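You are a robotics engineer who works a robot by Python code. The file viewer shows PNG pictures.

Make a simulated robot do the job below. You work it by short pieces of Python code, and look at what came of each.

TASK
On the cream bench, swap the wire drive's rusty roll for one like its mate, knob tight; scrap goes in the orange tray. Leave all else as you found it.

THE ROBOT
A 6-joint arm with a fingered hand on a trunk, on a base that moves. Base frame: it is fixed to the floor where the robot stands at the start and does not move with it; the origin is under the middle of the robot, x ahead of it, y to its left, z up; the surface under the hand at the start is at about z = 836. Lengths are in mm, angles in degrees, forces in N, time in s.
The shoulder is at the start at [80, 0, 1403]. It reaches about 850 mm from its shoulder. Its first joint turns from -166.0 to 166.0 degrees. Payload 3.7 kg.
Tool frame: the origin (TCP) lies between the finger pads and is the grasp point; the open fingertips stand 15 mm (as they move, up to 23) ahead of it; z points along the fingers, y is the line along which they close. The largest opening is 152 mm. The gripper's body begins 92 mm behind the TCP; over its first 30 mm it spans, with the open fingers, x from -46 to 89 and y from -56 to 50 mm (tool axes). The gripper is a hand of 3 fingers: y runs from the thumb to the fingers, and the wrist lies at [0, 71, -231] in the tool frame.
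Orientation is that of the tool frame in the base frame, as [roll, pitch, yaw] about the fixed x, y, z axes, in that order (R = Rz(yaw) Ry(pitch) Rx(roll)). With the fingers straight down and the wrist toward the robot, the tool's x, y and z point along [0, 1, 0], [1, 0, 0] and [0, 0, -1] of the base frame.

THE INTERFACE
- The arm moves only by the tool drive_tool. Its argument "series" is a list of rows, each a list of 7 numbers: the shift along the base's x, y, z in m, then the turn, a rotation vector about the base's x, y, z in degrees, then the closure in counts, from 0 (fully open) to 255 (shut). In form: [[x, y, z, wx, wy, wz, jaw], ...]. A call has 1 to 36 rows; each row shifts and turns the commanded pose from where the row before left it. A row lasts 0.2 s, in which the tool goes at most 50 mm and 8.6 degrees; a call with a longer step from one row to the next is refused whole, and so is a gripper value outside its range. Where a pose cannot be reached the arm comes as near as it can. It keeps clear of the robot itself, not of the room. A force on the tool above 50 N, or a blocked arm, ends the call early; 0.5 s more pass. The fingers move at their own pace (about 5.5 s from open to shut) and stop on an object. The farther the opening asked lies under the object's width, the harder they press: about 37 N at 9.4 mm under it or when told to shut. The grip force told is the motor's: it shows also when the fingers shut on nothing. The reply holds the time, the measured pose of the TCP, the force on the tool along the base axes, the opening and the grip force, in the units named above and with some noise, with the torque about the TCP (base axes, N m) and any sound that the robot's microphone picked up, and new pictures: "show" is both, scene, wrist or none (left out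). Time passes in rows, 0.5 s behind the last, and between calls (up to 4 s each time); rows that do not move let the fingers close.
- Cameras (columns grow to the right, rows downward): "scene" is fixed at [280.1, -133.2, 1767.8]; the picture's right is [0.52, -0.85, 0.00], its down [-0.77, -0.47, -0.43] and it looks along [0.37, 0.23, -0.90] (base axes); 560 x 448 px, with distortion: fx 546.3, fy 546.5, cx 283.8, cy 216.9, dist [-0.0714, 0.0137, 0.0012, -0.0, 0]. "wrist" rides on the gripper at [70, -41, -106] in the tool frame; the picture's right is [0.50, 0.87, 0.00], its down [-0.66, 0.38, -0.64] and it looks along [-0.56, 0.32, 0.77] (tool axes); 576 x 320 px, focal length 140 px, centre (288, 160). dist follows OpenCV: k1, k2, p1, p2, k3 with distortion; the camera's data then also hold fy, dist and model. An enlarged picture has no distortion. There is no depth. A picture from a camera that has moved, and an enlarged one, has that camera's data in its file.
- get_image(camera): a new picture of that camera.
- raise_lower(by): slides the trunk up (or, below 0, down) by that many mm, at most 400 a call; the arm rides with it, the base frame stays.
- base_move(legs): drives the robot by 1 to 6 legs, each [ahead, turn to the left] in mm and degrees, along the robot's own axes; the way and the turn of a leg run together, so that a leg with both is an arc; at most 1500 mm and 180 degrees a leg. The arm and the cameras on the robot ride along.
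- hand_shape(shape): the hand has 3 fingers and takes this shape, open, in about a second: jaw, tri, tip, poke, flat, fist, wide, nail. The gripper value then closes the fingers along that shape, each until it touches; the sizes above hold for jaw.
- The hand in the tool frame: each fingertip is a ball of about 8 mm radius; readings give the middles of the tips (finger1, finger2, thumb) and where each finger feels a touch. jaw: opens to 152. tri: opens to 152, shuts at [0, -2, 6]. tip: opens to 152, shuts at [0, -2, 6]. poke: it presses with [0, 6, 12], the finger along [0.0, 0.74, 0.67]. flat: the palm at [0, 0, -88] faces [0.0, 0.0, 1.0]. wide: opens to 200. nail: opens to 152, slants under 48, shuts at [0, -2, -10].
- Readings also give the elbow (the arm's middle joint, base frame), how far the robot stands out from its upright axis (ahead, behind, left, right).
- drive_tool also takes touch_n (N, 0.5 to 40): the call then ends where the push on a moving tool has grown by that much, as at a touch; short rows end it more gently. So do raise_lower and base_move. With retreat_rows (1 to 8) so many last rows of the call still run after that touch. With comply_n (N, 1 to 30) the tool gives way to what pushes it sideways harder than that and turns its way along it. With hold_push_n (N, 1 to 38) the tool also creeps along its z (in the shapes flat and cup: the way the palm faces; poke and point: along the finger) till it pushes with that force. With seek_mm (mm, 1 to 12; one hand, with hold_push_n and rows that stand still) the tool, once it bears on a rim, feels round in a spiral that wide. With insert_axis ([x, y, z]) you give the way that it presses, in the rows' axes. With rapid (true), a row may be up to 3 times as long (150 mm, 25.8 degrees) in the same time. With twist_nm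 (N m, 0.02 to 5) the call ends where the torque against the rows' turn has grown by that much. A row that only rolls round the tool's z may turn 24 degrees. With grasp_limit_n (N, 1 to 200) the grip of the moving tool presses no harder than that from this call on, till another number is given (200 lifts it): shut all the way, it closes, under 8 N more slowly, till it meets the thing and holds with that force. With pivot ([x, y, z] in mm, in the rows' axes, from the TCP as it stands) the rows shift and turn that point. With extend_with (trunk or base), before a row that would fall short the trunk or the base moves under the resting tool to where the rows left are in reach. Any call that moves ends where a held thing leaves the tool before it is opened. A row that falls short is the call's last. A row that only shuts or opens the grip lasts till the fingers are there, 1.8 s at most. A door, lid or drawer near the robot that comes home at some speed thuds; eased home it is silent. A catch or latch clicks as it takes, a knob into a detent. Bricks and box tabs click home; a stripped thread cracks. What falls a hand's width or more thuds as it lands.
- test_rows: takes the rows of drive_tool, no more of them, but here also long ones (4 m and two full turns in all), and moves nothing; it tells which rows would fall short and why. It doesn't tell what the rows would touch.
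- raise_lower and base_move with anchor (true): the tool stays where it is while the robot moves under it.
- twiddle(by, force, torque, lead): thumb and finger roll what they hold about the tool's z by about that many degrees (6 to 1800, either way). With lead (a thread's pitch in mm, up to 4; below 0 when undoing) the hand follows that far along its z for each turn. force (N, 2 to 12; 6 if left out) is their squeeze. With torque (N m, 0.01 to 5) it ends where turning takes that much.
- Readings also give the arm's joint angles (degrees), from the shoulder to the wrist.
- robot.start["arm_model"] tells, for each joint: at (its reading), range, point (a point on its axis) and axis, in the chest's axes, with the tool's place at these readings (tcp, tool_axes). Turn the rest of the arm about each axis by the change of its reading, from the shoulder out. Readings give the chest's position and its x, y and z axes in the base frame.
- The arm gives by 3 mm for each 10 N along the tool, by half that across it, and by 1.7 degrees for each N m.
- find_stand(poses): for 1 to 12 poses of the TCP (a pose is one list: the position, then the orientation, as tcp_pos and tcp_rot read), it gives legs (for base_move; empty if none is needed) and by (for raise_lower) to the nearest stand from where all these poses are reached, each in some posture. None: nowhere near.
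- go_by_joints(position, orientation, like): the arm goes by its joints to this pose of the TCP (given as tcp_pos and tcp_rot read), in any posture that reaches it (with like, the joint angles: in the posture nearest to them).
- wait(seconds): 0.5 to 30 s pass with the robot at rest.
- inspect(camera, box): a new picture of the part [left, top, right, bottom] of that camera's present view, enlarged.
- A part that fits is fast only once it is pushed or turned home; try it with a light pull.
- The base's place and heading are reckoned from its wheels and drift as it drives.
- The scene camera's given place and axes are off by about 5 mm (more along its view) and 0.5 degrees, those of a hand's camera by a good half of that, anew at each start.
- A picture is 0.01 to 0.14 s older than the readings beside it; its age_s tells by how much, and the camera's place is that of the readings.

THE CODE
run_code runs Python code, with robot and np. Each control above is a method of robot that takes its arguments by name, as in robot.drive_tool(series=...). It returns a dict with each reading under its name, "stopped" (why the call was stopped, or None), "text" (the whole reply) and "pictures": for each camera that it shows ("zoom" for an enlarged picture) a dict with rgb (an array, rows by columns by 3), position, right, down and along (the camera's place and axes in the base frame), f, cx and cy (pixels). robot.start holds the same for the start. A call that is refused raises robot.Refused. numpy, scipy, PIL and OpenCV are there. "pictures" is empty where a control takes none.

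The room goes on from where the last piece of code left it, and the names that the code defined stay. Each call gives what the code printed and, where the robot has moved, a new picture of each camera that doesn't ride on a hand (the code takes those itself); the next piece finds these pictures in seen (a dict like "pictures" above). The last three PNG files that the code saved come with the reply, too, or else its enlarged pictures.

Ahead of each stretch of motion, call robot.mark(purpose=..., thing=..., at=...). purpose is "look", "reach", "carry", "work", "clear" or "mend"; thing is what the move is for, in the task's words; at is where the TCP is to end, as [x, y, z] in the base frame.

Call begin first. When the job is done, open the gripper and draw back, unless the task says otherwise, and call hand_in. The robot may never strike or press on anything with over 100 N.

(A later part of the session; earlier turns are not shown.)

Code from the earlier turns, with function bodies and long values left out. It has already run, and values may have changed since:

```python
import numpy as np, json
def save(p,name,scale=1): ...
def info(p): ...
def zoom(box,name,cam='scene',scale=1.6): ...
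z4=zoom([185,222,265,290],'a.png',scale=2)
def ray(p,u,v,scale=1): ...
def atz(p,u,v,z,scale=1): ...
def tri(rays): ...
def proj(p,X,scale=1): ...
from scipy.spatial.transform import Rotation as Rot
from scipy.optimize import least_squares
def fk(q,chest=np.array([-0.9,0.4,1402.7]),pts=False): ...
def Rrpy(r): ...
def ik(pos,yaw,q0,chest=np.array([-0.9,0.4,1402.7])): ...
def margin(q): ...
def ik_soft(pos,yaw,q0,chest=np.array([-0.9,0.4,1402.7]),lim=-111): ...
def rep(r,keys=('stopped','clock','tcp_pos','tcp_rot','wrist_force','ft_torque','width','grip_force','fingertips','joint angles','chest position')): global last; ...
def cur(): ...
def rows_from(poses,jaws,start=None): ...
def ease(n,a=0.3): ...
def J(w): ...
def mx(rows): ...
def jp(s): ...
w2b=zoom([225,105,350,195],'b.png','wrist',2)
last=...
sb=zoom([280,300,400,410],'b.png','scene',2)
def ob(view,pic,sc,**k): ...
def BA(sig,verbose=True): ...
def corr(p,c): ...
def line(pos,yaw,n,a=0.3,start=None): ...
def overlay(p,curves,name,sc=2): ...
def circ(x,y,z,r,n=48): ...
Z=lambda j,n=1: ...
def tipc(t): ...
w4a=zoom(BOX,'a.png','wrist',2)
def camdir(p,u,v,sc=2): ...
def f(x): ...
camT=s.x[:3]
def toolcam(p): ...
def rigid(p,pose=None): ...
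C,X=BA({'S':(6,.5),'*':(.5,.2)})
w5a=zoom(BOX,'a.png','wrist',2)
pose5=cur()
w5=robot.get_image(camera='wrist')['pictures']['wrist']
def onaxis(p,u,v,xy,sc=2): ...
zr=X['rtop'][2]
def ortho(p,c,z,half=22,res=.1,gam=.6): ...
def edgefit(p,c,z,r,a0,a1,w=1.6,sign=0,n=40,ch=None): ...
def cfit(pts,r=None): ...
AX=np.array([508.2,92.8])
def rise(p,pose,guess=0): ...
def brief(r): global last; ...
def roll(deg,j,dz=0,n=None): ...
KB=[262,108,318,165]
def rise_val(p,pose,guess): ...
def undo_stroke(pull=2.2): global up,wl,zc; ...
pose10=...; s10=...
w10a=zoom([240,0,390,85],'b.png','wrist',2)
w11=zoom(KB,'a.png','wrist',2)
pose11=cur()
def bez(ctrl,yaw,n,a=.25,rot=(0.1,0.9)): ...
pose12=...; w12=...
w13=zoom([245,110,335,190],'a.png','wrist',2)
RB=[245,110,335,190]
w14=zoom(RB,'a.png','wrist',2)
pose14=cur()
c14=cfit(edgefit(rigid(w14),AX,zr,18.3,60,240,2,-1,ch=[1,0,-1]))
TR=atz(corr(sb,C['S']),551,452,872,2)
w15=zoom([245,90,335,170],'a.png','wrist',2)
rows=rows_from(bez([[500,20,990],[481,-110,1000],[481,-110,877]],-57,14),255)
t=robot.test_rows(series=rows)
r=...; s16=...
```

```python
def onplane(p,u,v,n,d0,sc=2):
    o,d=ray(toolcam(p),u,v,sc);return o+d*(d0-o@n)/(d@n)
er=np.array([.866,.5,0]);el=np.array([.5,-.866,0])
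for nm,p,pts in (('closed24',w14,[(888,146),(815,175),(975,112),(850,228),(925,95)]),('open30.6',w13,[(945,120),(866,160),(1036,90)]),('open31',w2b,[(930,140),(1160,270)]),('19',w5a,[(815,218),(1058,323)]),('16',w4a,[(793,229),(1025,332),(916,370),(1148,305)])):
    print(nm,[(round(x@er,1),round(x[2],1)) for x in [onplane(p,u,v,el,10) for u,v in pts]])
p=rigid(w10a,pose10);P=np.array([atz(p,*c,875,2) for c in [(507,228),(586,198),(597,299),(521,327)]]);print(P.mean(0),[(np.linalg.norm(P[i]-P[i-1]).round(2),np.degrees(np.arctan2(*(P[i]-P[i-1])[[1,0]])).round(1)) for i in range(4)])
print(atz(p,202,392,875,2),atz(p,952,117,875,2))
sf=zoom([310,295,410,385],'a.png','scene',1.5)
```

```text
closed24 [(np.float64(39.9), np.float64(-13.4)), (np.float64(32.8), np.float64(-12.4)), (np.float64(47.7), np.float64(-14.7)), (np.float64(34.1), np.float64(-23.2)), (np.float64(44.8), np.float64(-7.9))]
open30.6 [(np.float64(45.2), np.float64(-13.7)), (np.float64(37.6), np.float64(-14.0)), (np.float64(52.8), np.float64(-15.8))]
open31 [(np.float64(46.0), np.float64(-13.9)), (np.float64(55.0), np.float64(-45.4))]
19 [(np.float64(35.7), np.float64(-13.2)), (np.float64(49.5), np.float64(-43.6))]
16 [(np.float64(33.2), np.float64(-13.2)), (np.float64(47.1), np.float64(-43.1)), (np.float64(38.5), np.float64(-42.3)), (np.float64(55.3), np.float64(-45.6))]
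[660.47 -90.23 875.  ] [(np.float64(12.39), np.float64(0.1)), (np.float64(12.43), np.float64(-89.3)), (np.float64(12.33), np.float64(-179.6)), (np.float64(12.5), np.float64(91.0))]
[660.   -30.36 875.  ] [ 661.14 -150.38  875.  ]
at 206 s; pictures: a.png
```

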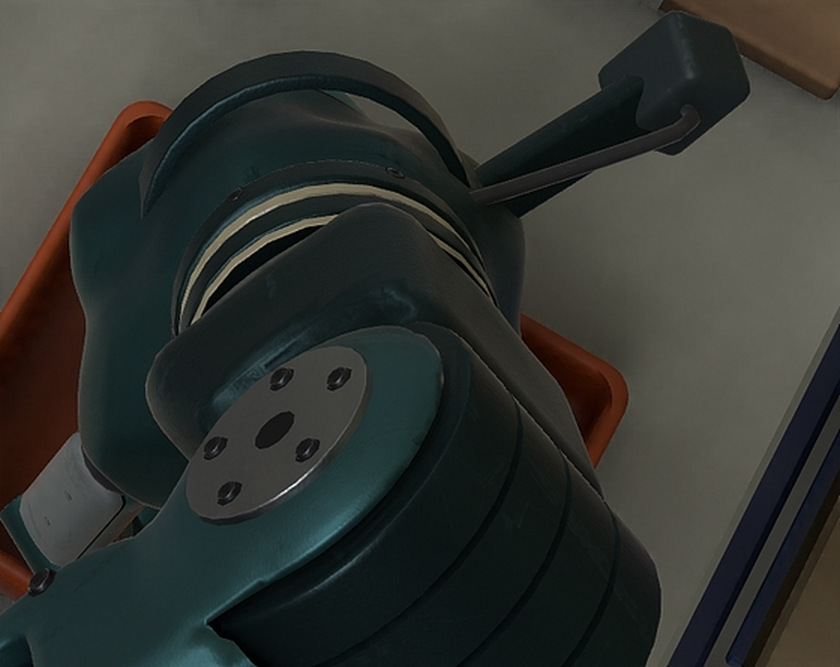

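```python
def dcyl(P,c,r,z0,z1):
    a=np.maximum(np.linalg.norm(P[:,:2]-c,axis=1)-r,0);b=np.maximum(np.maximum(P[:,2]-z1,z0-P[:,2]),0);return np.hypot(a,b).min()
def dbox(P,lo,hi): return np.linalg.norm(np.maximum(np.maximum(np.array(lo)-P,P-np.array(hi)),0),axis=1).min()
def fing(yaw,r,depth):
    s=np.linspace(0,1,30);prof=np.r_[np.c_[r+15.5*s,-depth+19.5*s],np.c_[r+15.5+11*s,-depth+19.5+31*s]]
    return np.vstack([np.c_[prof[:,0]*np.cos(a),prof[:,0]*np.sin(a),prof[:,1]] for a in np.radians(yaw+np.array([90,-30,210]))])
for r_,dep in ((29,7),(29,5),(30,5),(29,4)):
    print(r_,dep)
    for yaw in (-35,-40,-45,-50,-57,-65,-70):
        P=fing(yaw,r_,dep)
        print('  ',yaw,'spare',round(min(dcyl(P,[0,60],18.3,-14,0),dcyl(P,[0.6,-60],18.3,-14,0))-8.6,1),'guide',round(min(dbox(P,[17.3,-73,-9],[22.7,-34,-4]),dbox(P,[12,-54,-18],[28,-42,2]))-8.6,1),'mate',round(min(dcyl(P,[0,71],18.3,-14,0),dcyl(P,[0,71],12,0,19),dcyl(P,[57.5,0],10.5,-18,2))-8.6,1))
ch=np.array(last['chest position'])
for yaw in (-42,-45,-48,-50,-55): print(yaw,ik(np.array([660.5,-89.5,876]),yaw,[0,40,0,60,30,-80,130],ch))
```

```text
29 7
   -35 spare 3.7 guide -3.2 mate 18.5
   -40 spare 1.4 guide -2.2 mate 21.7
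   -45 spare -0.6 guide -2.7 mate 21.7
   -50 spare -2.0 guide -1.3 mate 18.4
   -57 spare -2.9 guide 2.4 mate 13.8
   -65 spare -2.6 guide 7.4 mate 8.7
   -70 spare -1.7 guide 10.7 mate 5.8
29 5
   -35 spare 4.6 guide -1.9 mate 19.1
   -40 spare 2.3 guide -1.0 mate 22.2
   -45 spare 0.5 guide -1.4 mate 21.9
   -50 spare -0.8 guide -0.3 mate 18.7
   -57 spare -1.7 guide 3.0 mate 14.2
   -65 spare -1.4 guide 7.8 mate 9.4
   -70 spare -0.5 guide 10.9 mate 6.7
30 5
   -35 spare 4.0 guide -2.7 mate 18.8
   -40 spare 1.7 guide -1.7 mate 21.9
   -45 spare -0.2 guide -2.2 mate 21.8
   -50 spare -1.5 guide -0.9 mate 18.5
   -57 spare -2.5 guide 2.6 mate 14.0
   -65 spare -2.2 guide 7.5 mate 9.0
   -70 spare -1.3 guide 10.7 mate 6.1
29 4
   -35 spare 5.0 guide -1.3 mate 19.4
   -40 spare 2.8 guide -0.4 mate 22.5
   -45 spare 1.1 guide -0.8 mate 22.0
   -50 spare -0.2 guide 0.2 mate 18.8
   -57 spare -1.1 guide 3.4 mate 14.5
   -65 spare -0.8 guide 8.0 mate 9.7
   -70 spare 0.0 guide 11.0 mate 7.1
-42 (array([ 15.03,  58.85,   0.  ,  13.48,  41.84, -59.06,  98.95]), np.float64(2.7550862842183275))
-45 (array([ 14.87,  58.77,   0.  ,  13.48,  41.39, -57.24, 101.67]), np.float64(0.3282448149454076))
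-48 (array([ 14.67,  54.14,   0.  ,  23.86,  38.48, -59.69, 108.79]), np.float64(2.459466668139299e-13))
-50 (array([ 14.52,  52.6 ,   0.  ,  27.22,  37.27, -59.83, 112.01]), np.float64(9.709869552010269e-12))
-55 (array([ 14.12,  49.89,   0.  ,  33.02,  34.47, -59.2 , 119.13]), np.float64(4.204000892254404e-13))
at 206 s; pictures: none, as the robot has not moved
```

```python
p0=cur()[0]
robot.mark(purpose='clear',thing='rusty roll',at=[float(x) for x in p0])
brief(robot.drive_tool(series=Z(J(44))))
robot.mark(purpose='reach',thing='red spare roll',at=[660.4,-89.5,876.5])
rows=rows_from(bez([p0+[0,0,105],[655,-89.5,960],[660.4,-89.5,896]],-57,13),J(44));print(mx(rows));t=robot.test_rows(series=rows);print(t['text'])
print(np.cumsum(np.array(rows)[:,:3],0)*1000+p0)
if 'every row' in t['text']:
    brief(robot.drive_tool(series=rows))
    w17=zoom([235,90,365,180],'a.png','wrist',2);pose17=cur()
    c17=cfit(edgefit(rigid(w17),[660.4,-89.5],875,18.3,40,270,3,-1,ch=[1,-1,0]));print(c17,last['chest position'])
```

```text
207.2 [481.1, -107.6, 869.8] [179.7, 0.1, -57.0] F [0.11, 0.14, 0.96] T [0.01, 0.02, -0.02] w 42.9 g 0.1 c [-0.88 -0.3 ] 28.3 tz [5.2, 6.4, 6.1] 
(np.float64(25.0), np.float64(0.0))
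every row is in reach
fingertips at the last pose, as now bent (base frame): [[662.0, -118.0, 890.0], [635.0, -78.0, 890.0], [685.0, -75.0, 890.0]]
[[ 481.08 -107.49  873.35]
 [ 482.34 -107.34  884.84]
 [ 488.34 -106.71  903.08]
 [ 503.43 -105.13  922.83]
 [ 524.37 -102.96  936.23]
 [ 548.13 -100.51  943.6 ]
 [ 572.91  -97.97  945.94]
 [ 597.71  -95.45  943.8 ]
 [ 621.69  -93.04  937.09]
 [ 643.31  -90.91  924.79]
 [ 655.8   -89.74  910.32]
 [ 659.77  -89.42  899.52]
 [ 660.3   -89.4   895.7 ]]
210.4 [661.4, -89.9, 895.3] [-180.0, 0.2, -56.9] F [-0.5, -0.8, 1.4] T [-0.02, 0.0, 0.02] w 44.6 g 0.1 c [-0.16 -1.  ] 30.5 tz [6.6, 6.5, 5.2] 
[659.77 -88.22  18.5 ] [0.1, 1.2, 1366.7]
at 210 s; pictures: scene, a.png
```

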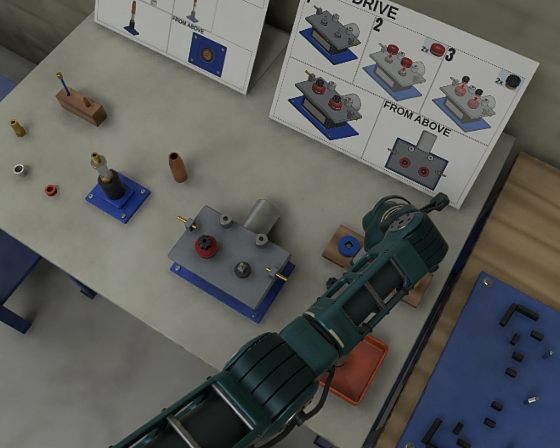

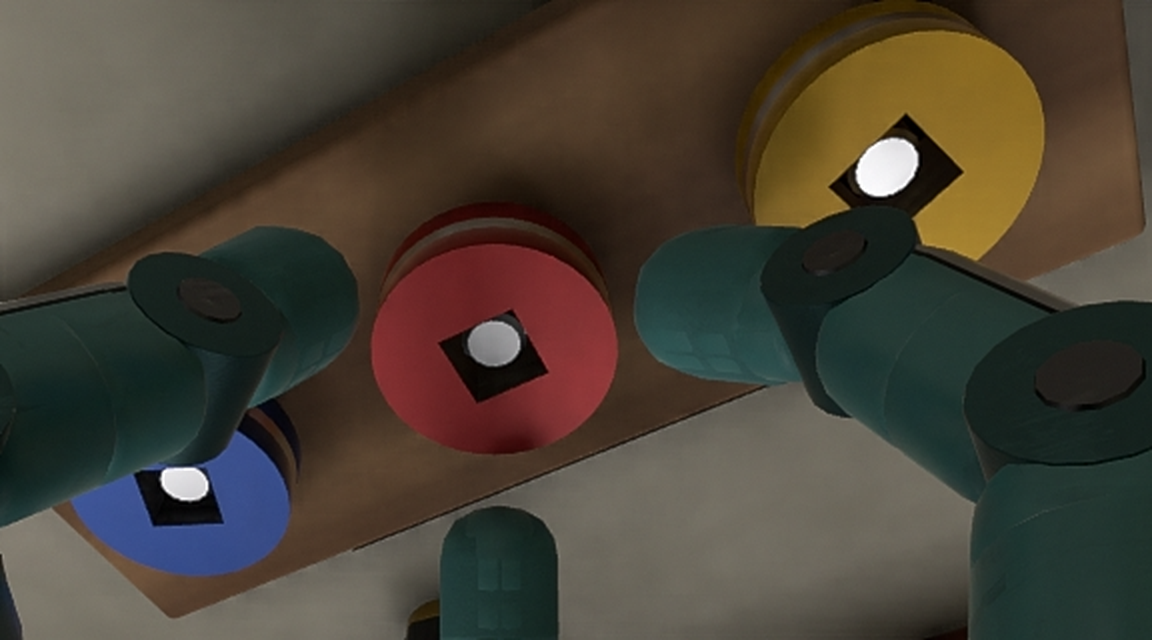

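```python
r=brief(robot.drive_tool(series=rows_from(line([661.0,-88.3,877.0],-57,6),[J(44),J(41),J(41),J(41),J(38),J(38)]),touch_n=4))
if not r['stopped']:
    r=brief(robot.drive_tool(series=Z(255,3),grasp_limit_n=12));print(r['fingertips'],r.get('touch'))
w18=zoom(RB,'a.png','wrist',2);pose18=cur()
```

```text
211.8 [661.6, -88.9, 878.0] [-179.8, -0.1, -56.9] F [-0.4, 0.7, 1.2] T [0.0, 0.03, -0.02] w 37.2 g 0.0 c [-0.11 -1.14] 26.6 tz [5.4, 6.2, 6.5] 
213.0 [660.6, -89.5, 877.3] [-179.8, -0.1, -56.9] F [0.0, -0.09, 0.58] T [0.01, 0.02, -0.02] w 33.3 g 8.5 c [-0.66 -0.2 ] 24.3 tz [5.9, 6.3, 5.6] 
[[20.7, 11.4, 5.9], [-21.8, 11.8, 6.3], [0.1, -24.5, 5.6]] [[16.4, 9.4, 5.9], [-16.2, 9.2, 5.8], [0.6, -18.2, 6.1]]
at 213 s; pictures: scene, a.png
```

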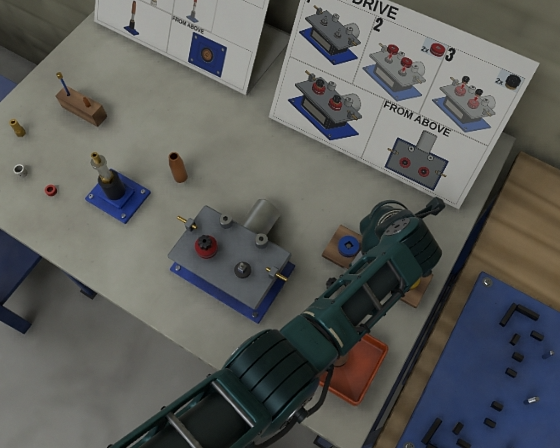

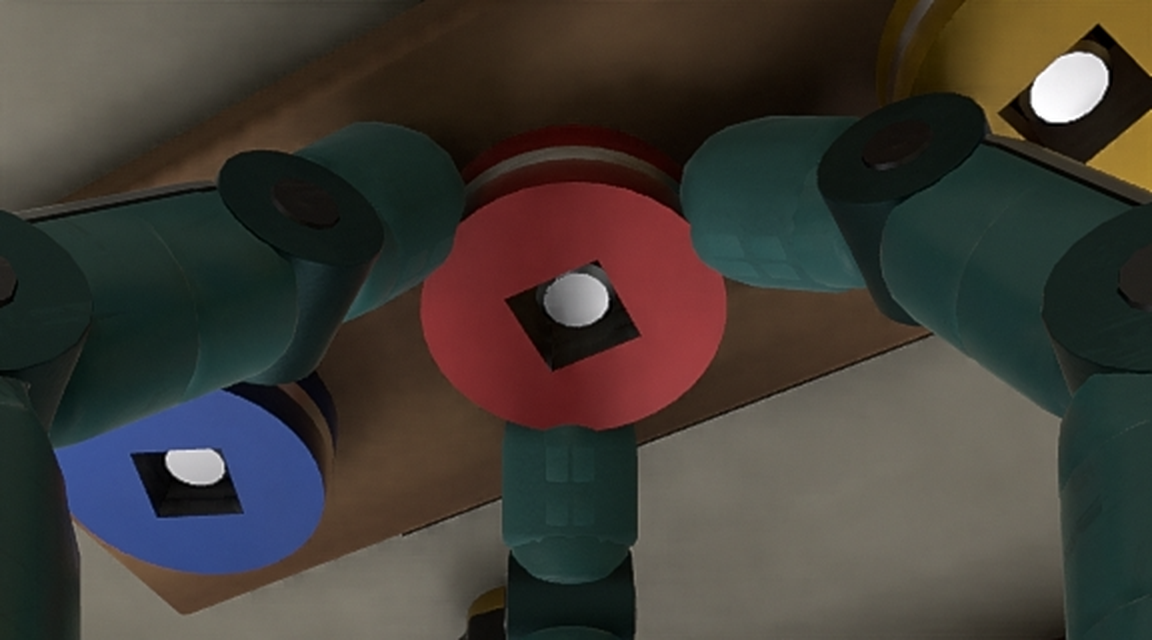

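```python
robot.mark(purpose='carry',thing='red spare roll, onto the drive shaft',at=[508.4,93.2,939])
r=brief(robot.drive_tool(series=[[0,0,.004,0,0,0,255]]*4,touch_n=6))
p0=cur()[0]
rows=rows_from(bez([p0+[0,0,90],[545,50,1010],[508.2,92.8,975]],-57.2,14),255);print(mx(rows));t=robot.test_rows(series=rows);print(t['text'])
if 'every row' in t['text'] and not r['stopped']:
    brief(robot.drive_tool(series=rows))
    w19=zoom([245,90,335,170],'a.png','wrist',2);pose19=cur()
    w19b=zoom([262,100,318,165],'b.png','wrist',2)
```

```text
214.2 [660.9, -89.5, 893.9] [-179.8, -0.2, -56.9] F [-0.6, -1.1, -2.0] T [0.02, -0.02, 0.04] w 32.5 g 12.5 c [-0.08  0.47] 23.5 tz [5.9, 6.1, 6.2] 
(np.float64(26.9), np.float64(0.0))
every row is in reach
fingertips at the last pose, as now bent (base frame): [[509.0, 69.0, 969.0], [487.0, 105.0, 969.0], [527.0, 106.0, 969.0]]
217.5 [507.0, 91.6, 974.5] [179.8, -0.1, -57.4] F [-0.4, 0.2, -1.5] T [0.03, 0.0, 0.02] w 32.2 g 12.3 c [-0.08  0.47] 23.5 tz [5.9, 6.1, 6.2]
at 217 s; pictures: scene, a.png, b.png
```

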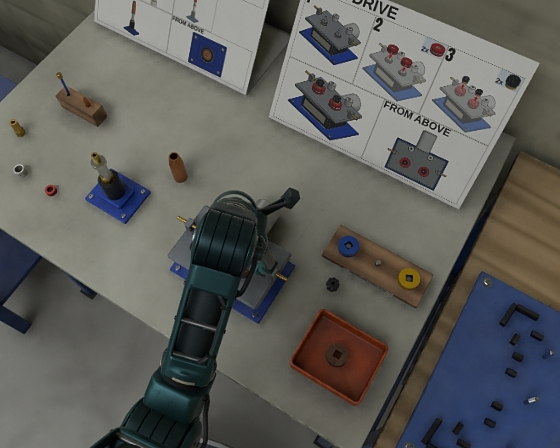

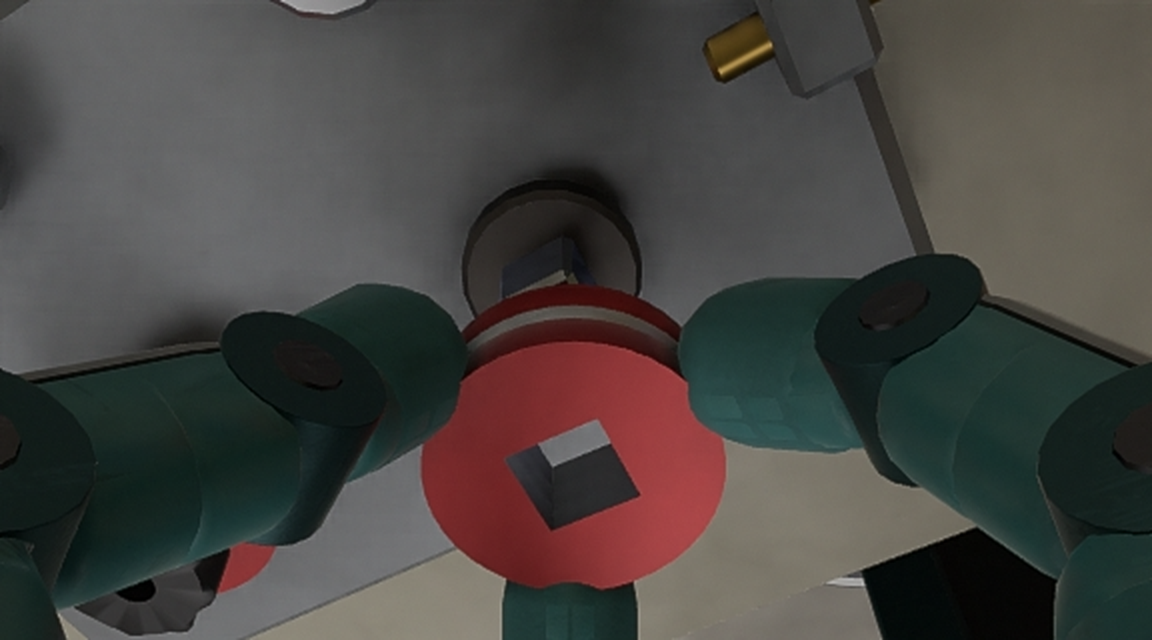

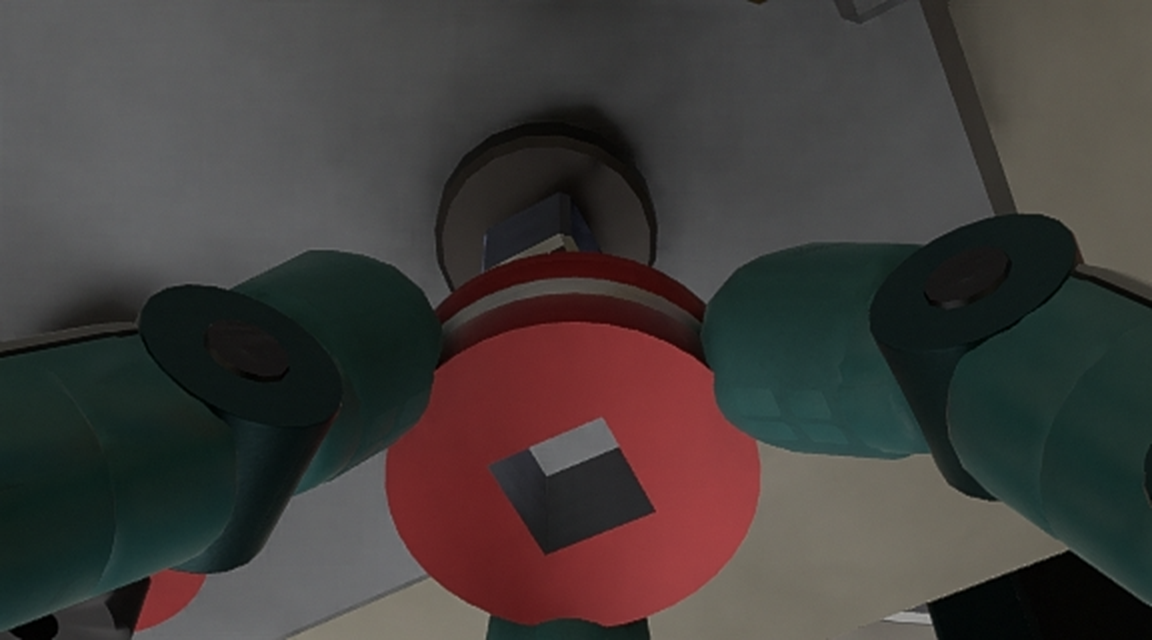

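```python
DB=[205,45,330,195]
w19c=zoom([215,45,330,115],'a.png','wrist',2)
w19d=zoom([160,70,270,175],'b.png','wrist',2)
def pnp_sq(p,pts,side=12.3):
    # square bore in tool frame, flat; returns centre, angle
    tp=toolcam(p)
    def f(x):
        a=np.radians(x[3]+np.array([0,90,180,270]));P=np.c_[x[0]+side/2**.5*np.cos(a),x[1]+side/2**.5*np.sin(a),np.full(4,x[2])]
        return (proj(tp,P,2)-np.array(pts)).ravel()
    s=least_squares(f,[0,0,0,-10]);return s.x,np.abs(s.fun).max().round(1)
print(pnp_sq(w15,[(591,427),(635,505),(547,542),(497,469)]),pnp_sq(w19b,[(603,417),(656,511),(546,555),(489,467)]))
for z in (-1,0,1,2,3):
    print(z,cfit(edgefit(toolcam(w15),[0,0],z,18.3,50,115,2,-1,ch=[1,0,-1]).tolist().__add__(edgefit(toolcam(w15),[0,0],z,18.3,185,250,2,-1,ch=[1,0,-1]).tolist()) and np.vstack([edgefit(toolcam(w15),[0,0],z,18.3,a,b,2,-1,ch=[1,0,-1]) for a,b in((60,120),(180,240),(-60,0))])),
      cfit(np.vstack([edgefit(toolcam(w19b),[0,0],z,18.3,a,b,2,-1,ch=[1,0,0]) for a,b in((60,120),(180,240),(-60,0))])))
```

```text
(array([ -1.33,   0.49,  -0.37, -12.29]), np.float64(1.3)) (array([ -1.44,   1.46,   2.41, -11.62]), np.float64(0.8))
-1 [ 0.62 -0.79 19.15] [ 0.49  0.19 17.99]
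0 [ 0.04 -0.43 19.32] [-0.14  0.55 18.16]
1 [-0.56 -0.09 19.48] [-0.74  0.92 18.33]
2 [-0.75  0.11 19.26] [-1.33  1.3  18.48]
3 [-0.82  0.15 18.89] [-1.73  1.52 18.61]
at 217 s; pictures: a.png, b.png
```

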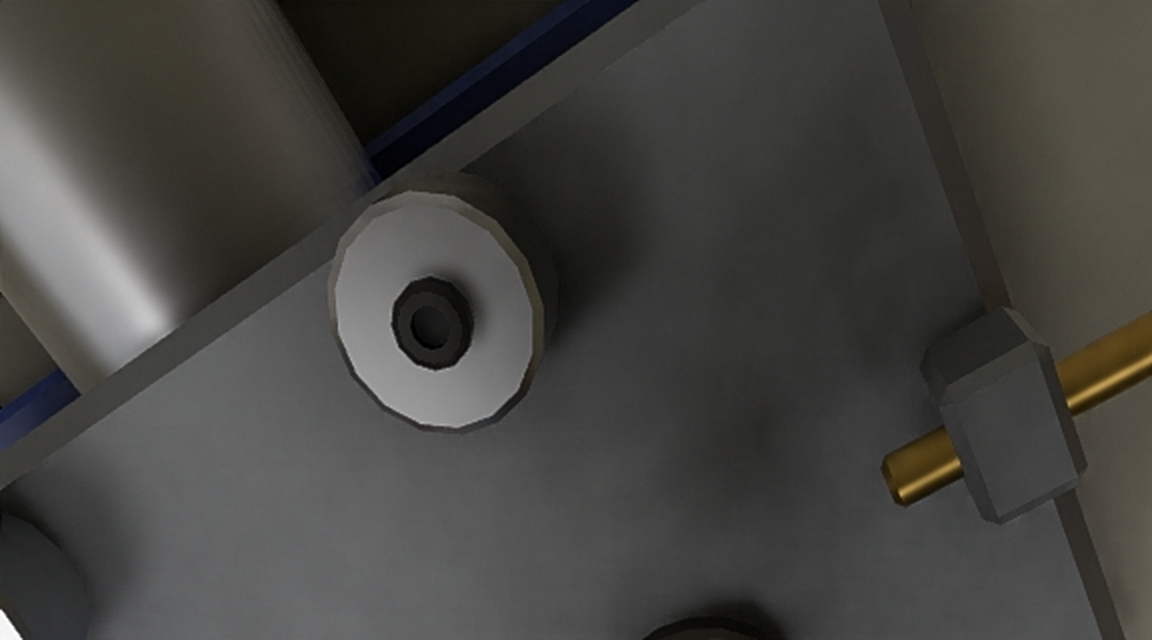

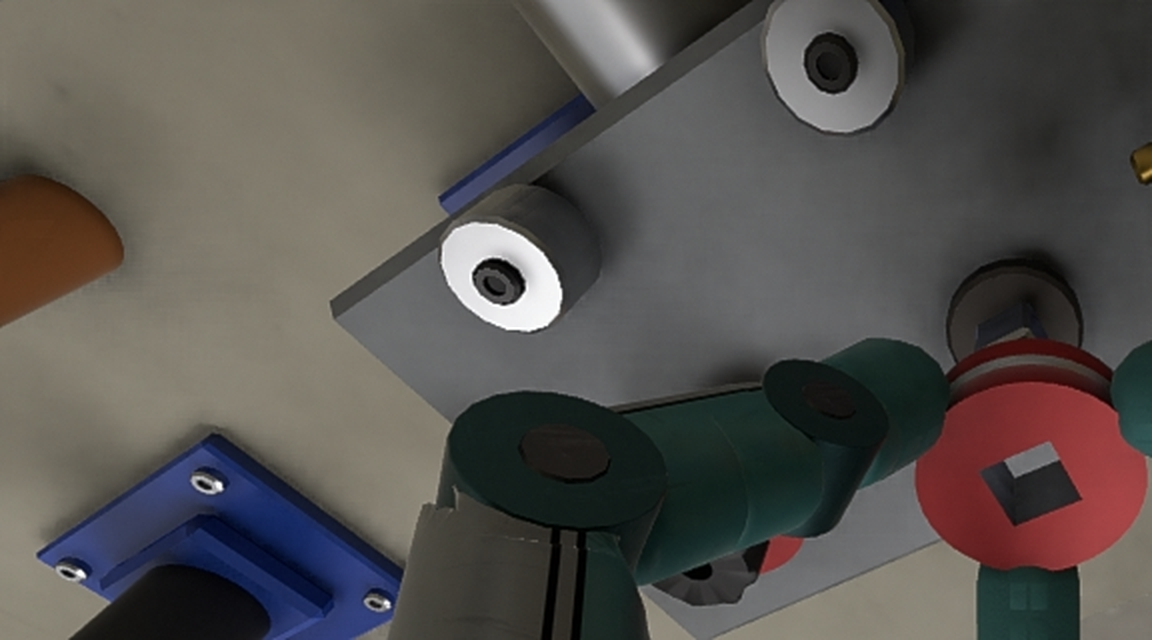

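```python
p=rigid(w19c,pose19);ob('W19',p,2,id1=(431,327),gt1=(891,482))
ob('W19',rigid(w19d,pose19),2,id2=(494,284),t1=(204,482),t2=(376,603),mate=(700,570))
ob('S',z4,2,mate=(291,246));ob('S',s10,2,stud=(549,346))
ob('W5',rigid(w5,pose5),2,mate=(418,244),id2=(453,74),id1=(637,170),ge2=(230,91),t2=(78,33))
ob('W12',rigid(w12,pose12),2,mate=(136,602),stud=(575,383),rtop=(574.5,340),gt1=(747,74))
ob('W14',rigid(w14,pose14),2,stud=(567,385),rtop=(567,327),gt1=(771,26))
C,X=BA({'S':(6,.5),'*':(1.2,.2)})
AXB=(X['knob'][:2]+X['rtop'][:2]+X['stud'][:2])/3
def truepose(pose,c):
    t,R=pose;dR=Rot.from_rotvec(c[3:],degrees=True).as_matrix();cam=t+R@camT+c[:3];R2=dR@R;return cam-R2@camT,R2
t,R=truepose(pose19,C['W19']);print('axis',AXB,'tcp',t,'bore',t+R@np.array([-0.9,1.0,1.3]))
t,R=truepose(pose14,C['W14']);print('ref tcp',t,'bore',t+R@np.array([-1.25,.45,-.5]))
pc=corr(rigid(w19b,pose19),C['W19']);print('hub',cfit(edgefit(pc,AXB,X['rtop'][2]-14,13,-100,50,1.0,-1)))
```

```text
cost 12.191671637152869
S [-2.72  2.34  4.5   0.19 -0.21  0.3 ]
W0 [ 0.29  0.2   0.11  0.03 -0.07  0.02]
W1 [-0.8   0.11  0.12 -0.03  0.11  0.04]
W12 [ 1.37 -0.2   0.16  0.02 -0.05 -0.06]
W14 [ 0.15 -0.38 -0.41  0.01 -0.03  0.08]
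W19 [-0.1  -0.22  0.41  0.06  0.11 -0.09]
W2 [-0.52 -0.59 -0.07  0.01  0.03 -0.  ]
W3 [-0.47  0.34  0.19 -0.05  0.04  0.02]
W4 [ 0.23  0.5  -0.34  0.05 -0.03 -0.01]
W5 [ 0.22  0.11 -0.34 -0.05 -0.03 -0.04]
blue [659.41 -28.7  875.63]
brass [533.63 668.54 889.22]
bs [ 747.22 -275.17  834.88]
bs2 [ 418.05 -278.84  836.28]
card [ 845.02 -168.72  851.45]
cardin [ 847.66 -159.89  858.49]
ge1 [528.66  19.66 931.84]
ge2 [527.2 238.8 932.1]
gt1 [528.14  59.27 931.11]
id1 [565.83  93.77 939.84]
id2 [565.5  164.92 940.12]
knob [508.12  93.24 956.62]
mate [507.43 164.84 956.29]
noz [623.99 321.87 926.61]
red [465.48 518.88 858.15]
rtop [508.24  93.31 938.2 ]
scr [469.3   47.04 860.11]
spare [660.18 -88.81 875.29]
stud [508.18  93.33 949.14]
t1 [557.13 359.95 860.68]
t2 [496.94 359.36 860.22]
t3 [495.79 438.72 861.15]
torch [525.4  398.43 999.95]
white [464.5  598.81 866.58]
yel [ 660.95 -148.85  875.27]
big [('mate', 'W19', np.float64(1.6))]
axis [508.18  93.3 ] tcp [506.74  91.59 975.08] bore [505.41  91.81 973.78]
ref tcp [508.75  92.75 936.86] bore [507.7   93.56 937.36]
hub [508.26  93.4   12.81]
at 217 s; pictures: none, as the robot has not moved
```

```python
rows=[[.0012,.0009,-.003,0,0,0,255],[.0011,.00085,-.005,0,0,0,255],[0,0,-.005,0,0,0,255],[0,0,-.004,0,0,0,255],[0,0,-.002,0,0,0,255]]
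r=brief(robot.drive_tool(series=rows+Z(255,1),touch_n=3))
w20=zoom([262,115,318,170],'a.png','wrist',2);pose20=cur()
w20c=zoom([170,55,345,150],'b.png','wrist',2)
```

```text
219.2 [510.7, 94.0, 956.1] [179.8, -0.1, -57.4] F [-0.5, 0.1, -1.6] T [-0.02, -0.01, -0.01] w 32.2 g 12.6 c [-0.08  0.47] 23.5 tz [5.9, 6.1, 6.2]
at 219 s; pictures: scene, a.png, b.png
```

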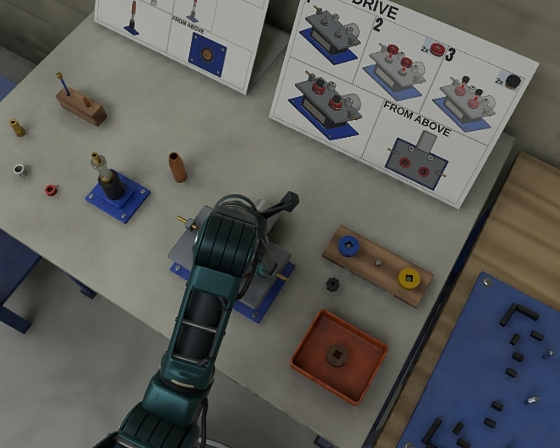

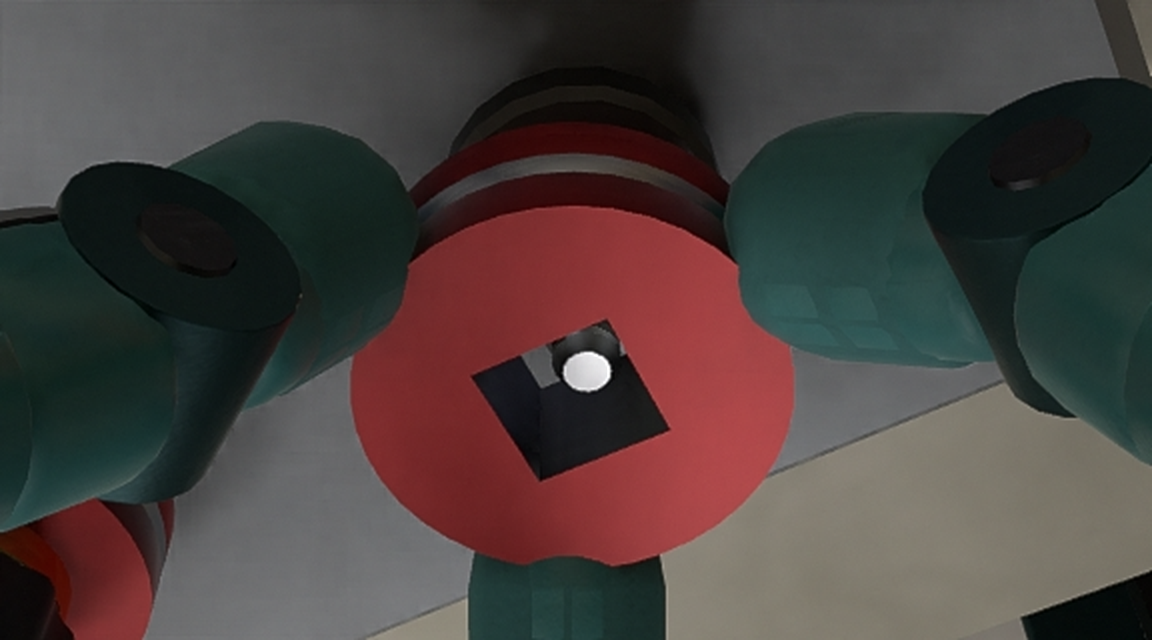

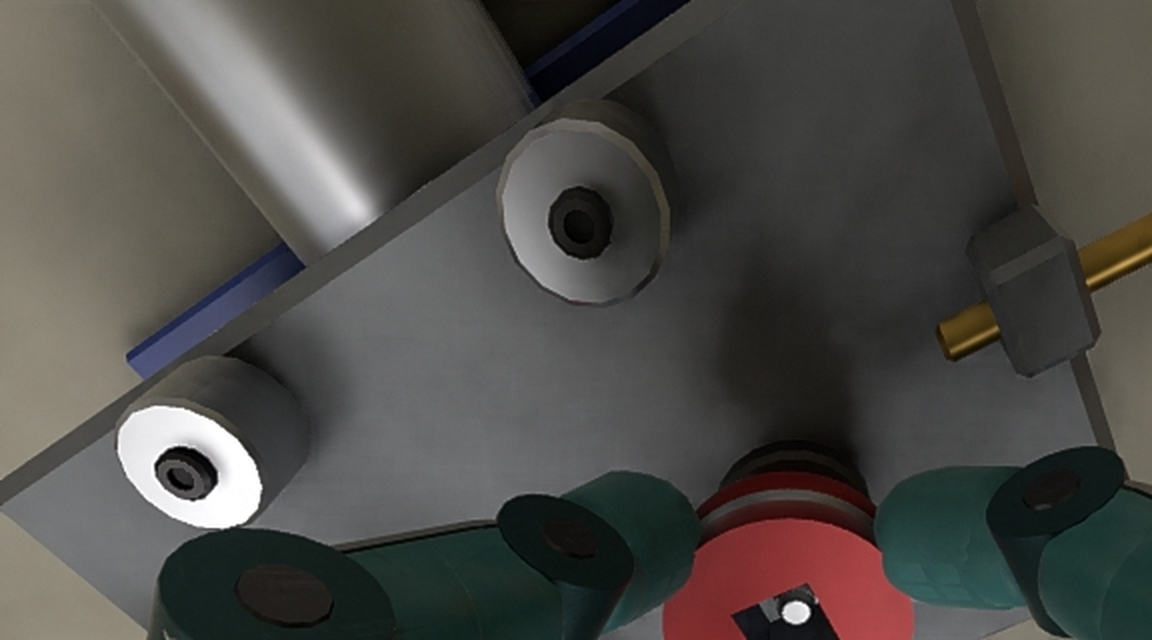

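```python
ob('W20',rigid(w20c,pose20),2,id1=(579,226),gt1=(944,342),id2=(180,477))
ob('W20',rigid(w20,pose20),2,stud=(587,371.5))
C,X=BA({'S':(6,.5),'*':(1.2,.2)},False);print(C['W20'])
AXB=(X['knob'][:2]+X['rtop'][:2]+X['stud'][:2])/3
t,R=truepose(pose20,C['W20']);pc=corr(rigid(w20,pose20),C['W20'])
# radius of the rusty roll in the same frame
p14=corr(rigid(w14,pose14),C['W14']);print('rusty',cfit(edgefit(p14,AXB,X['rtop'][2],18.3,60,240,2,-1,ch=[1,0,-1])))
P=np.array([atz(p14,*c,X['rtop'][2],2) for c in [(497,309),(591,267),(636,345)]]);print([(np.linalg.norm(P[i]-P[i-1]).round(2),np.degrees(np.arctan2(*(P[i]-P[i-1])[[1,0]])).round(1)) for i in (1,2)])
print('width rusty',np.linalg.norm(atz(p14,413,316,X['rtop'][2],2)-atz(p14,722,316,X['rtop'][2],2)))
for dz in (0,.5,1,1.5,2):
    P=np.array([atz(pc,*c,t[2]-dz,2) for c in [(608,319),(670,430),(540,482),(471,377)]])
    print(dz,AXB-P.mean(0)[:2],[(np.linalg.norm(P[i]-P[i-1]).round(2),np.degrees(np.arctan2(*(P[i]-P[i-1])[[1,0]])).round(1)) for i in range(4)],np.linalg.norm(atz(pc,351,388,t[2]-dz,2)-atz(pc,795,388,t[2]-dz,2)).round(2))
ps=corr(s16,C['S']);P=np.array([atz(ps,*c,937,2) for c in [(459,436),(585,511),(669,388)]]);print([(np.linalg.norm(P[i]-P[i-1]).round(2),np.degrees(np.arctan2(*(P[i]-P[i-1])[[1,0]])).round(1)) for i in (1,2)],t)
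```

```text
[-0.4   0.18 -0.42  0.02  0.01 -0.02]
rusty [508.29  93.33  18.15]
[(np.float64(12.3), np.float64(-89.6)), (np.float64(12.32), np.float64(179.3))]
width rusty 36.195518810317694
0 [-1.55 -0.72] [(np.float64(12.21), np.float64(-91.1)), (np.float64(12.04), np.float64(178.7)), (np.float64(12.07), np.float64(89.1)), (np.float64(12.08), np.float64(-0.6))] 35.95
0.5 [-1.23 -0.88] [(np.float64(12.27), np.float64(-91.1)), (np.float64(12.1), np.float64(178.7)), (np.float64(12.12), np.float64(89.1)), (np.float64(12.13), np.float64(-0.6))] 36.11
1 [-0.92 -1.04] [(np.float64(12.33), np.float64(-91.1)), (np.float64(12.15), np.float64(178.7)), (np.float64(12.18), np.float64(89.1)), (np.float64(12.19), np.float64(-0.6))] 36.28
1.5 [-0.6  -1.19] [(np.float64(12.38), np.float64(-91.1)), (np.float64(12.21), np.float64(178.7)), (np.float64(12.23), np.float64(89.1)), (np.float64(12.25), np.float64(-0.6))] 36.44
2 [-0.28 -1.35] [(np.float64(12.44), np.float64(-91.1)), (np.float64(12.26), np.float64(178.7)), (np.float64(12.29), np.float64(89.1)), (np.float64(12.3), np.float64(-0.6))] 36.61
[(np.float64(9.97), np.float64(-89.9)), (np.float64(10.1), np.float64(0.4))] [510.29  94.24 955.7 ]
at 219 s; pictures: none, as the robot has not moved
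```

```python
rows=[[-.00105,-.001,-.0007,0,0,1.0,255],[0,0,-.001,0,0,0,255]]+[[0,0,-.0015,0,0,0,255]]*13
r=brief(robot.drive_tool(series=rows,touch_n=5))
w21=zoom([262,115,318,170],'a.png','wrist',2);pose21=cur()
```

```text
222.6 [509.6, 94.4, 939.4] [179.9, 0.1, -56.5] F [-0.6, 0.2, 1.0] T [-0.03, -0.02, 0.01] w 34.0 g 11.7 c [0.39 0.89] 23.7 tz [4.8, 6.1, 5.3] ["stopped in row 15: the force on the tool changed by as much as was asked; the commanded pose now lies on the row's line, as far along as the tool got"]
at 223 s; pictures: scene, a.png
```

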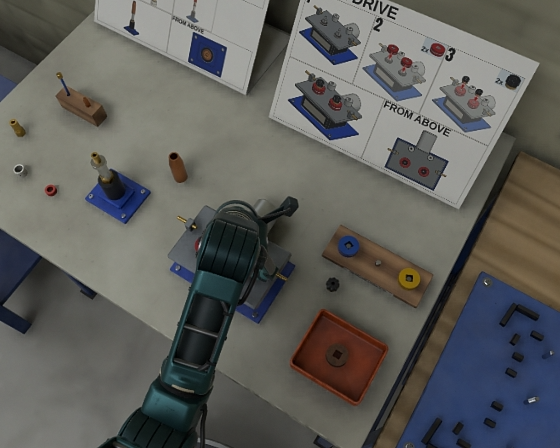

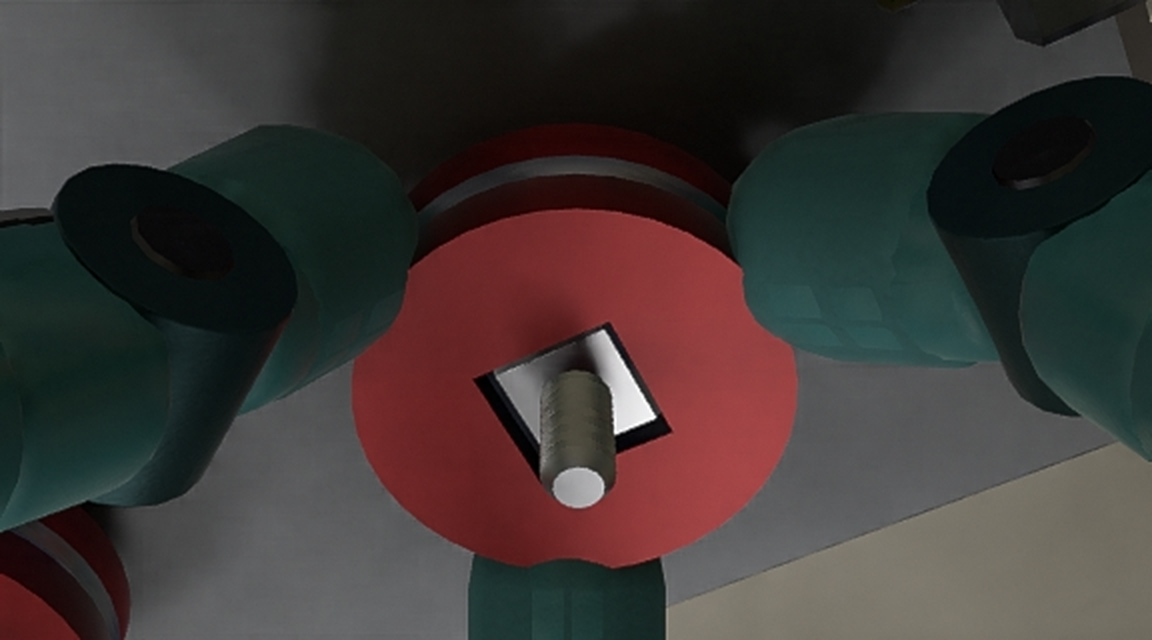

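```python
p0=cur()[0]
robot.mark(purpose='clear',thing='red roll',at=[float(x) for x in p0])
brief(robot.drive_tool(series=Z(J(44))))
robot.mark(purpose='reach',thing='knob',at=[584.3,-40,869])
rows=rows_from(bez([p0+[0,0,105],[584.3,-40,1010],[584.3,-40,891]],-45,15,rot=(.2,.9)),[J(44)]*6+[J(38)]*9);print(mx(rows));t=robot.test_rows(series=rows);print(t['text'])
print(np.cumsum(np.array(rows)[:,:3],0)*1000+p0)
```

```text
223.9 [509.8, 94.5, 939.3] [179.9, 0.0, -56.5] F [0.0, -0.39, 0.38] T [-0.02, 0.0, -0.03] w 44.6 g 0.1 c [-0.51  0.43] 28.9 tz [5.9, 5.9, 5.7] 
(np.float64(22.9), np.float64(1.5))
every row is in reach
fingertips at the last pose, as now bent (base frame): [[591.0, -69.0, 885.0], [555.0, -33.0, 885.0], [604.0, -20.0, 885.0]]
[[ 509.62   94.36  942.46]
 [ 509.94   93.73  951.62]
 [ 511.59   90.7   966.51]
 [ 516.73   81.36  984.94]
 [ 525.77   65.01  997.94]
 [ 536.65   45.37 1002.11]
 [ 547.63   25.56  998.79]
 [ 557.85    7.16  989.74]
 [ 566.81   -8.98  976.15]
 [ 574.14  -22.17  958.9 ]
 [ 579.54  -31.9   938.85]
 [ 582.69  -37.57  918.45]
 [ 583.83  -39.61  903.33]
 [ 584.08  -40.07  894.16]
 [ 584.1   -40.1   891.1 ]]
at 224 s; pictures: scene
```

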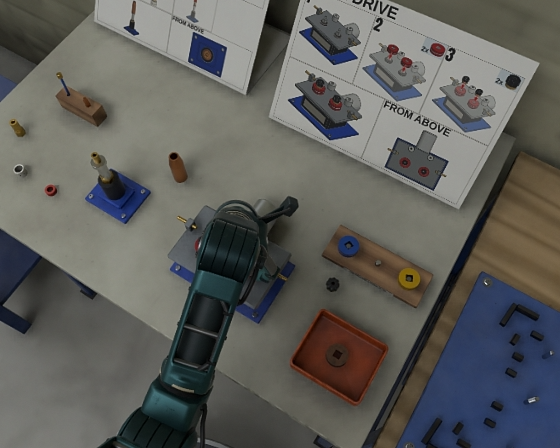

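```python
brief(robot.drive_tool(series=rows))
w22=zoom(KB,'a.png','wrist',2);pose22=cur()
print(cfit(edgefit(rigid(w22),[584.3,-40],869.3,3.2,0,360,3,1)))
print('at release',cfit(edgefit(rigid(w11,pose11),[584.3,-40],869.3,3.2,0,360,3,1)),pose11[0])
s22=zoom([222,250,262,286],'b.png','scene',2)
```

```text
227.3 [583.2, -41.3, 890.7] [180.0, 0.2, -45.1] F [0.2, -0.1, -1.1] T [0.01, 0.0, 0.02] w 37.7 g 0.2 c [0.82 0.35] 27.0 tz [5.8, 6.0, 5.8] 
[584.81 -40.54   3.27]
at release [583.85 -39.48   3.29] [584.3 -40.  869.8]
at 227 s; pictures: scene, a.png, b.png
```

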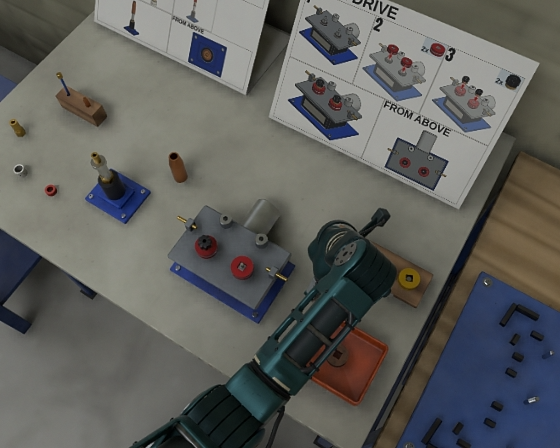

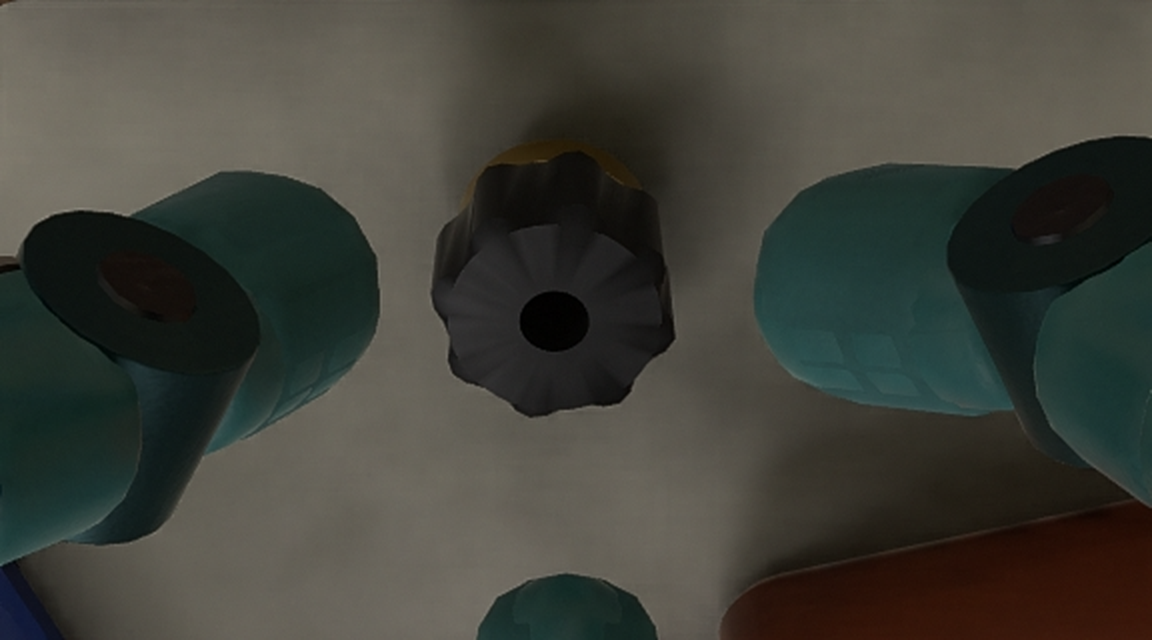

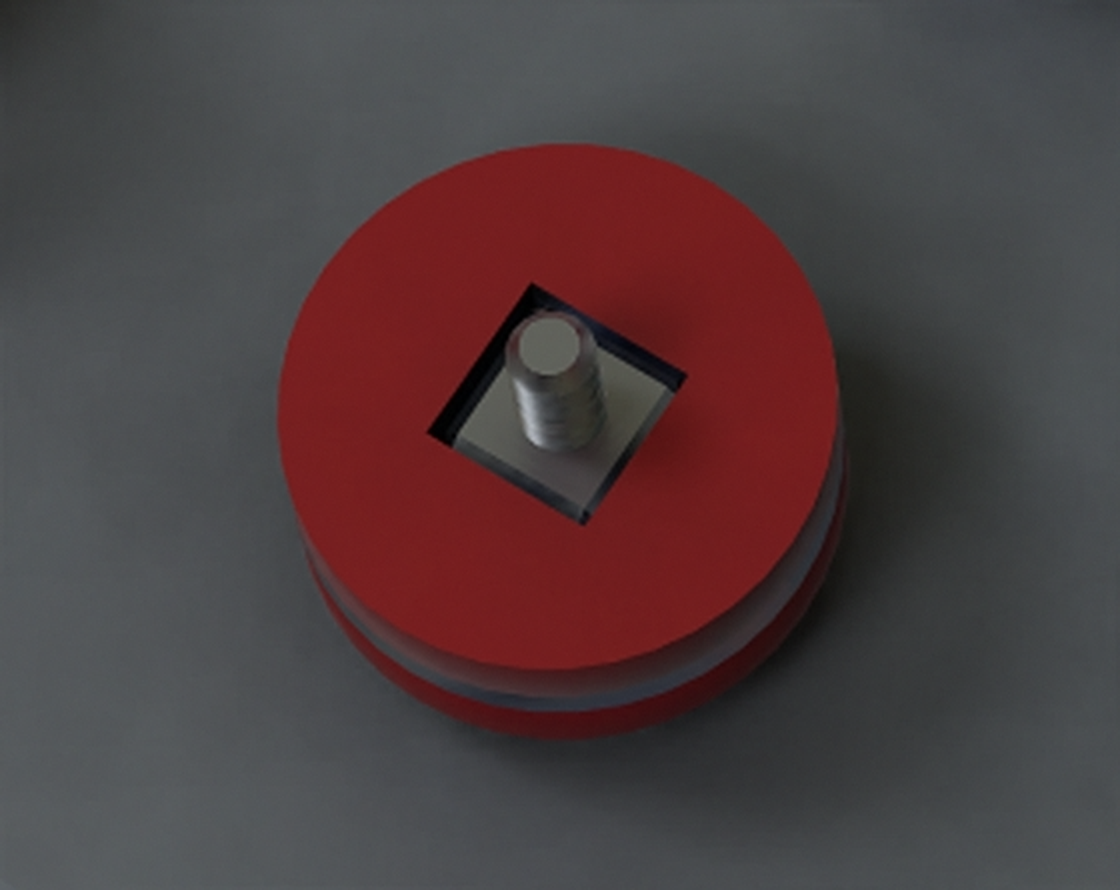

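```python
rows=rows_from(line([584.5,-40.9,869.0],-45,5),[J(38),J(38),J(34),J(34),J(30)])+Z(255,3)
r=brief(robot.drive_tool(series=rows,grasp_limit_n=10));print(r['fingertips'],r.get('touch'))
w23=zoom(KB,'a.png','wrist',2);pose23=cur()
```

```text
229.9 [585.2, -40.5, 869.8] [-180.0, -0.1, -44.8] F [-0.22, 0.2, 0.0] T [0.01, 0.01, -0.02] w 19.3 g 10.3 c [-0.71 -1.  ] 17.3 tz [5.5, 5.7, 5.3] 
[[14.0, 8.1, 5.5], [-15.3, 8.3, 5.7], [-0.7, -18.3, 5.3]] [[8.5, 5.5, 5.6], [-10.8, 5.1, 6.2], [-0.1, -11.4, 5.9]]
at 230 s; pictures: scene, a.png
```

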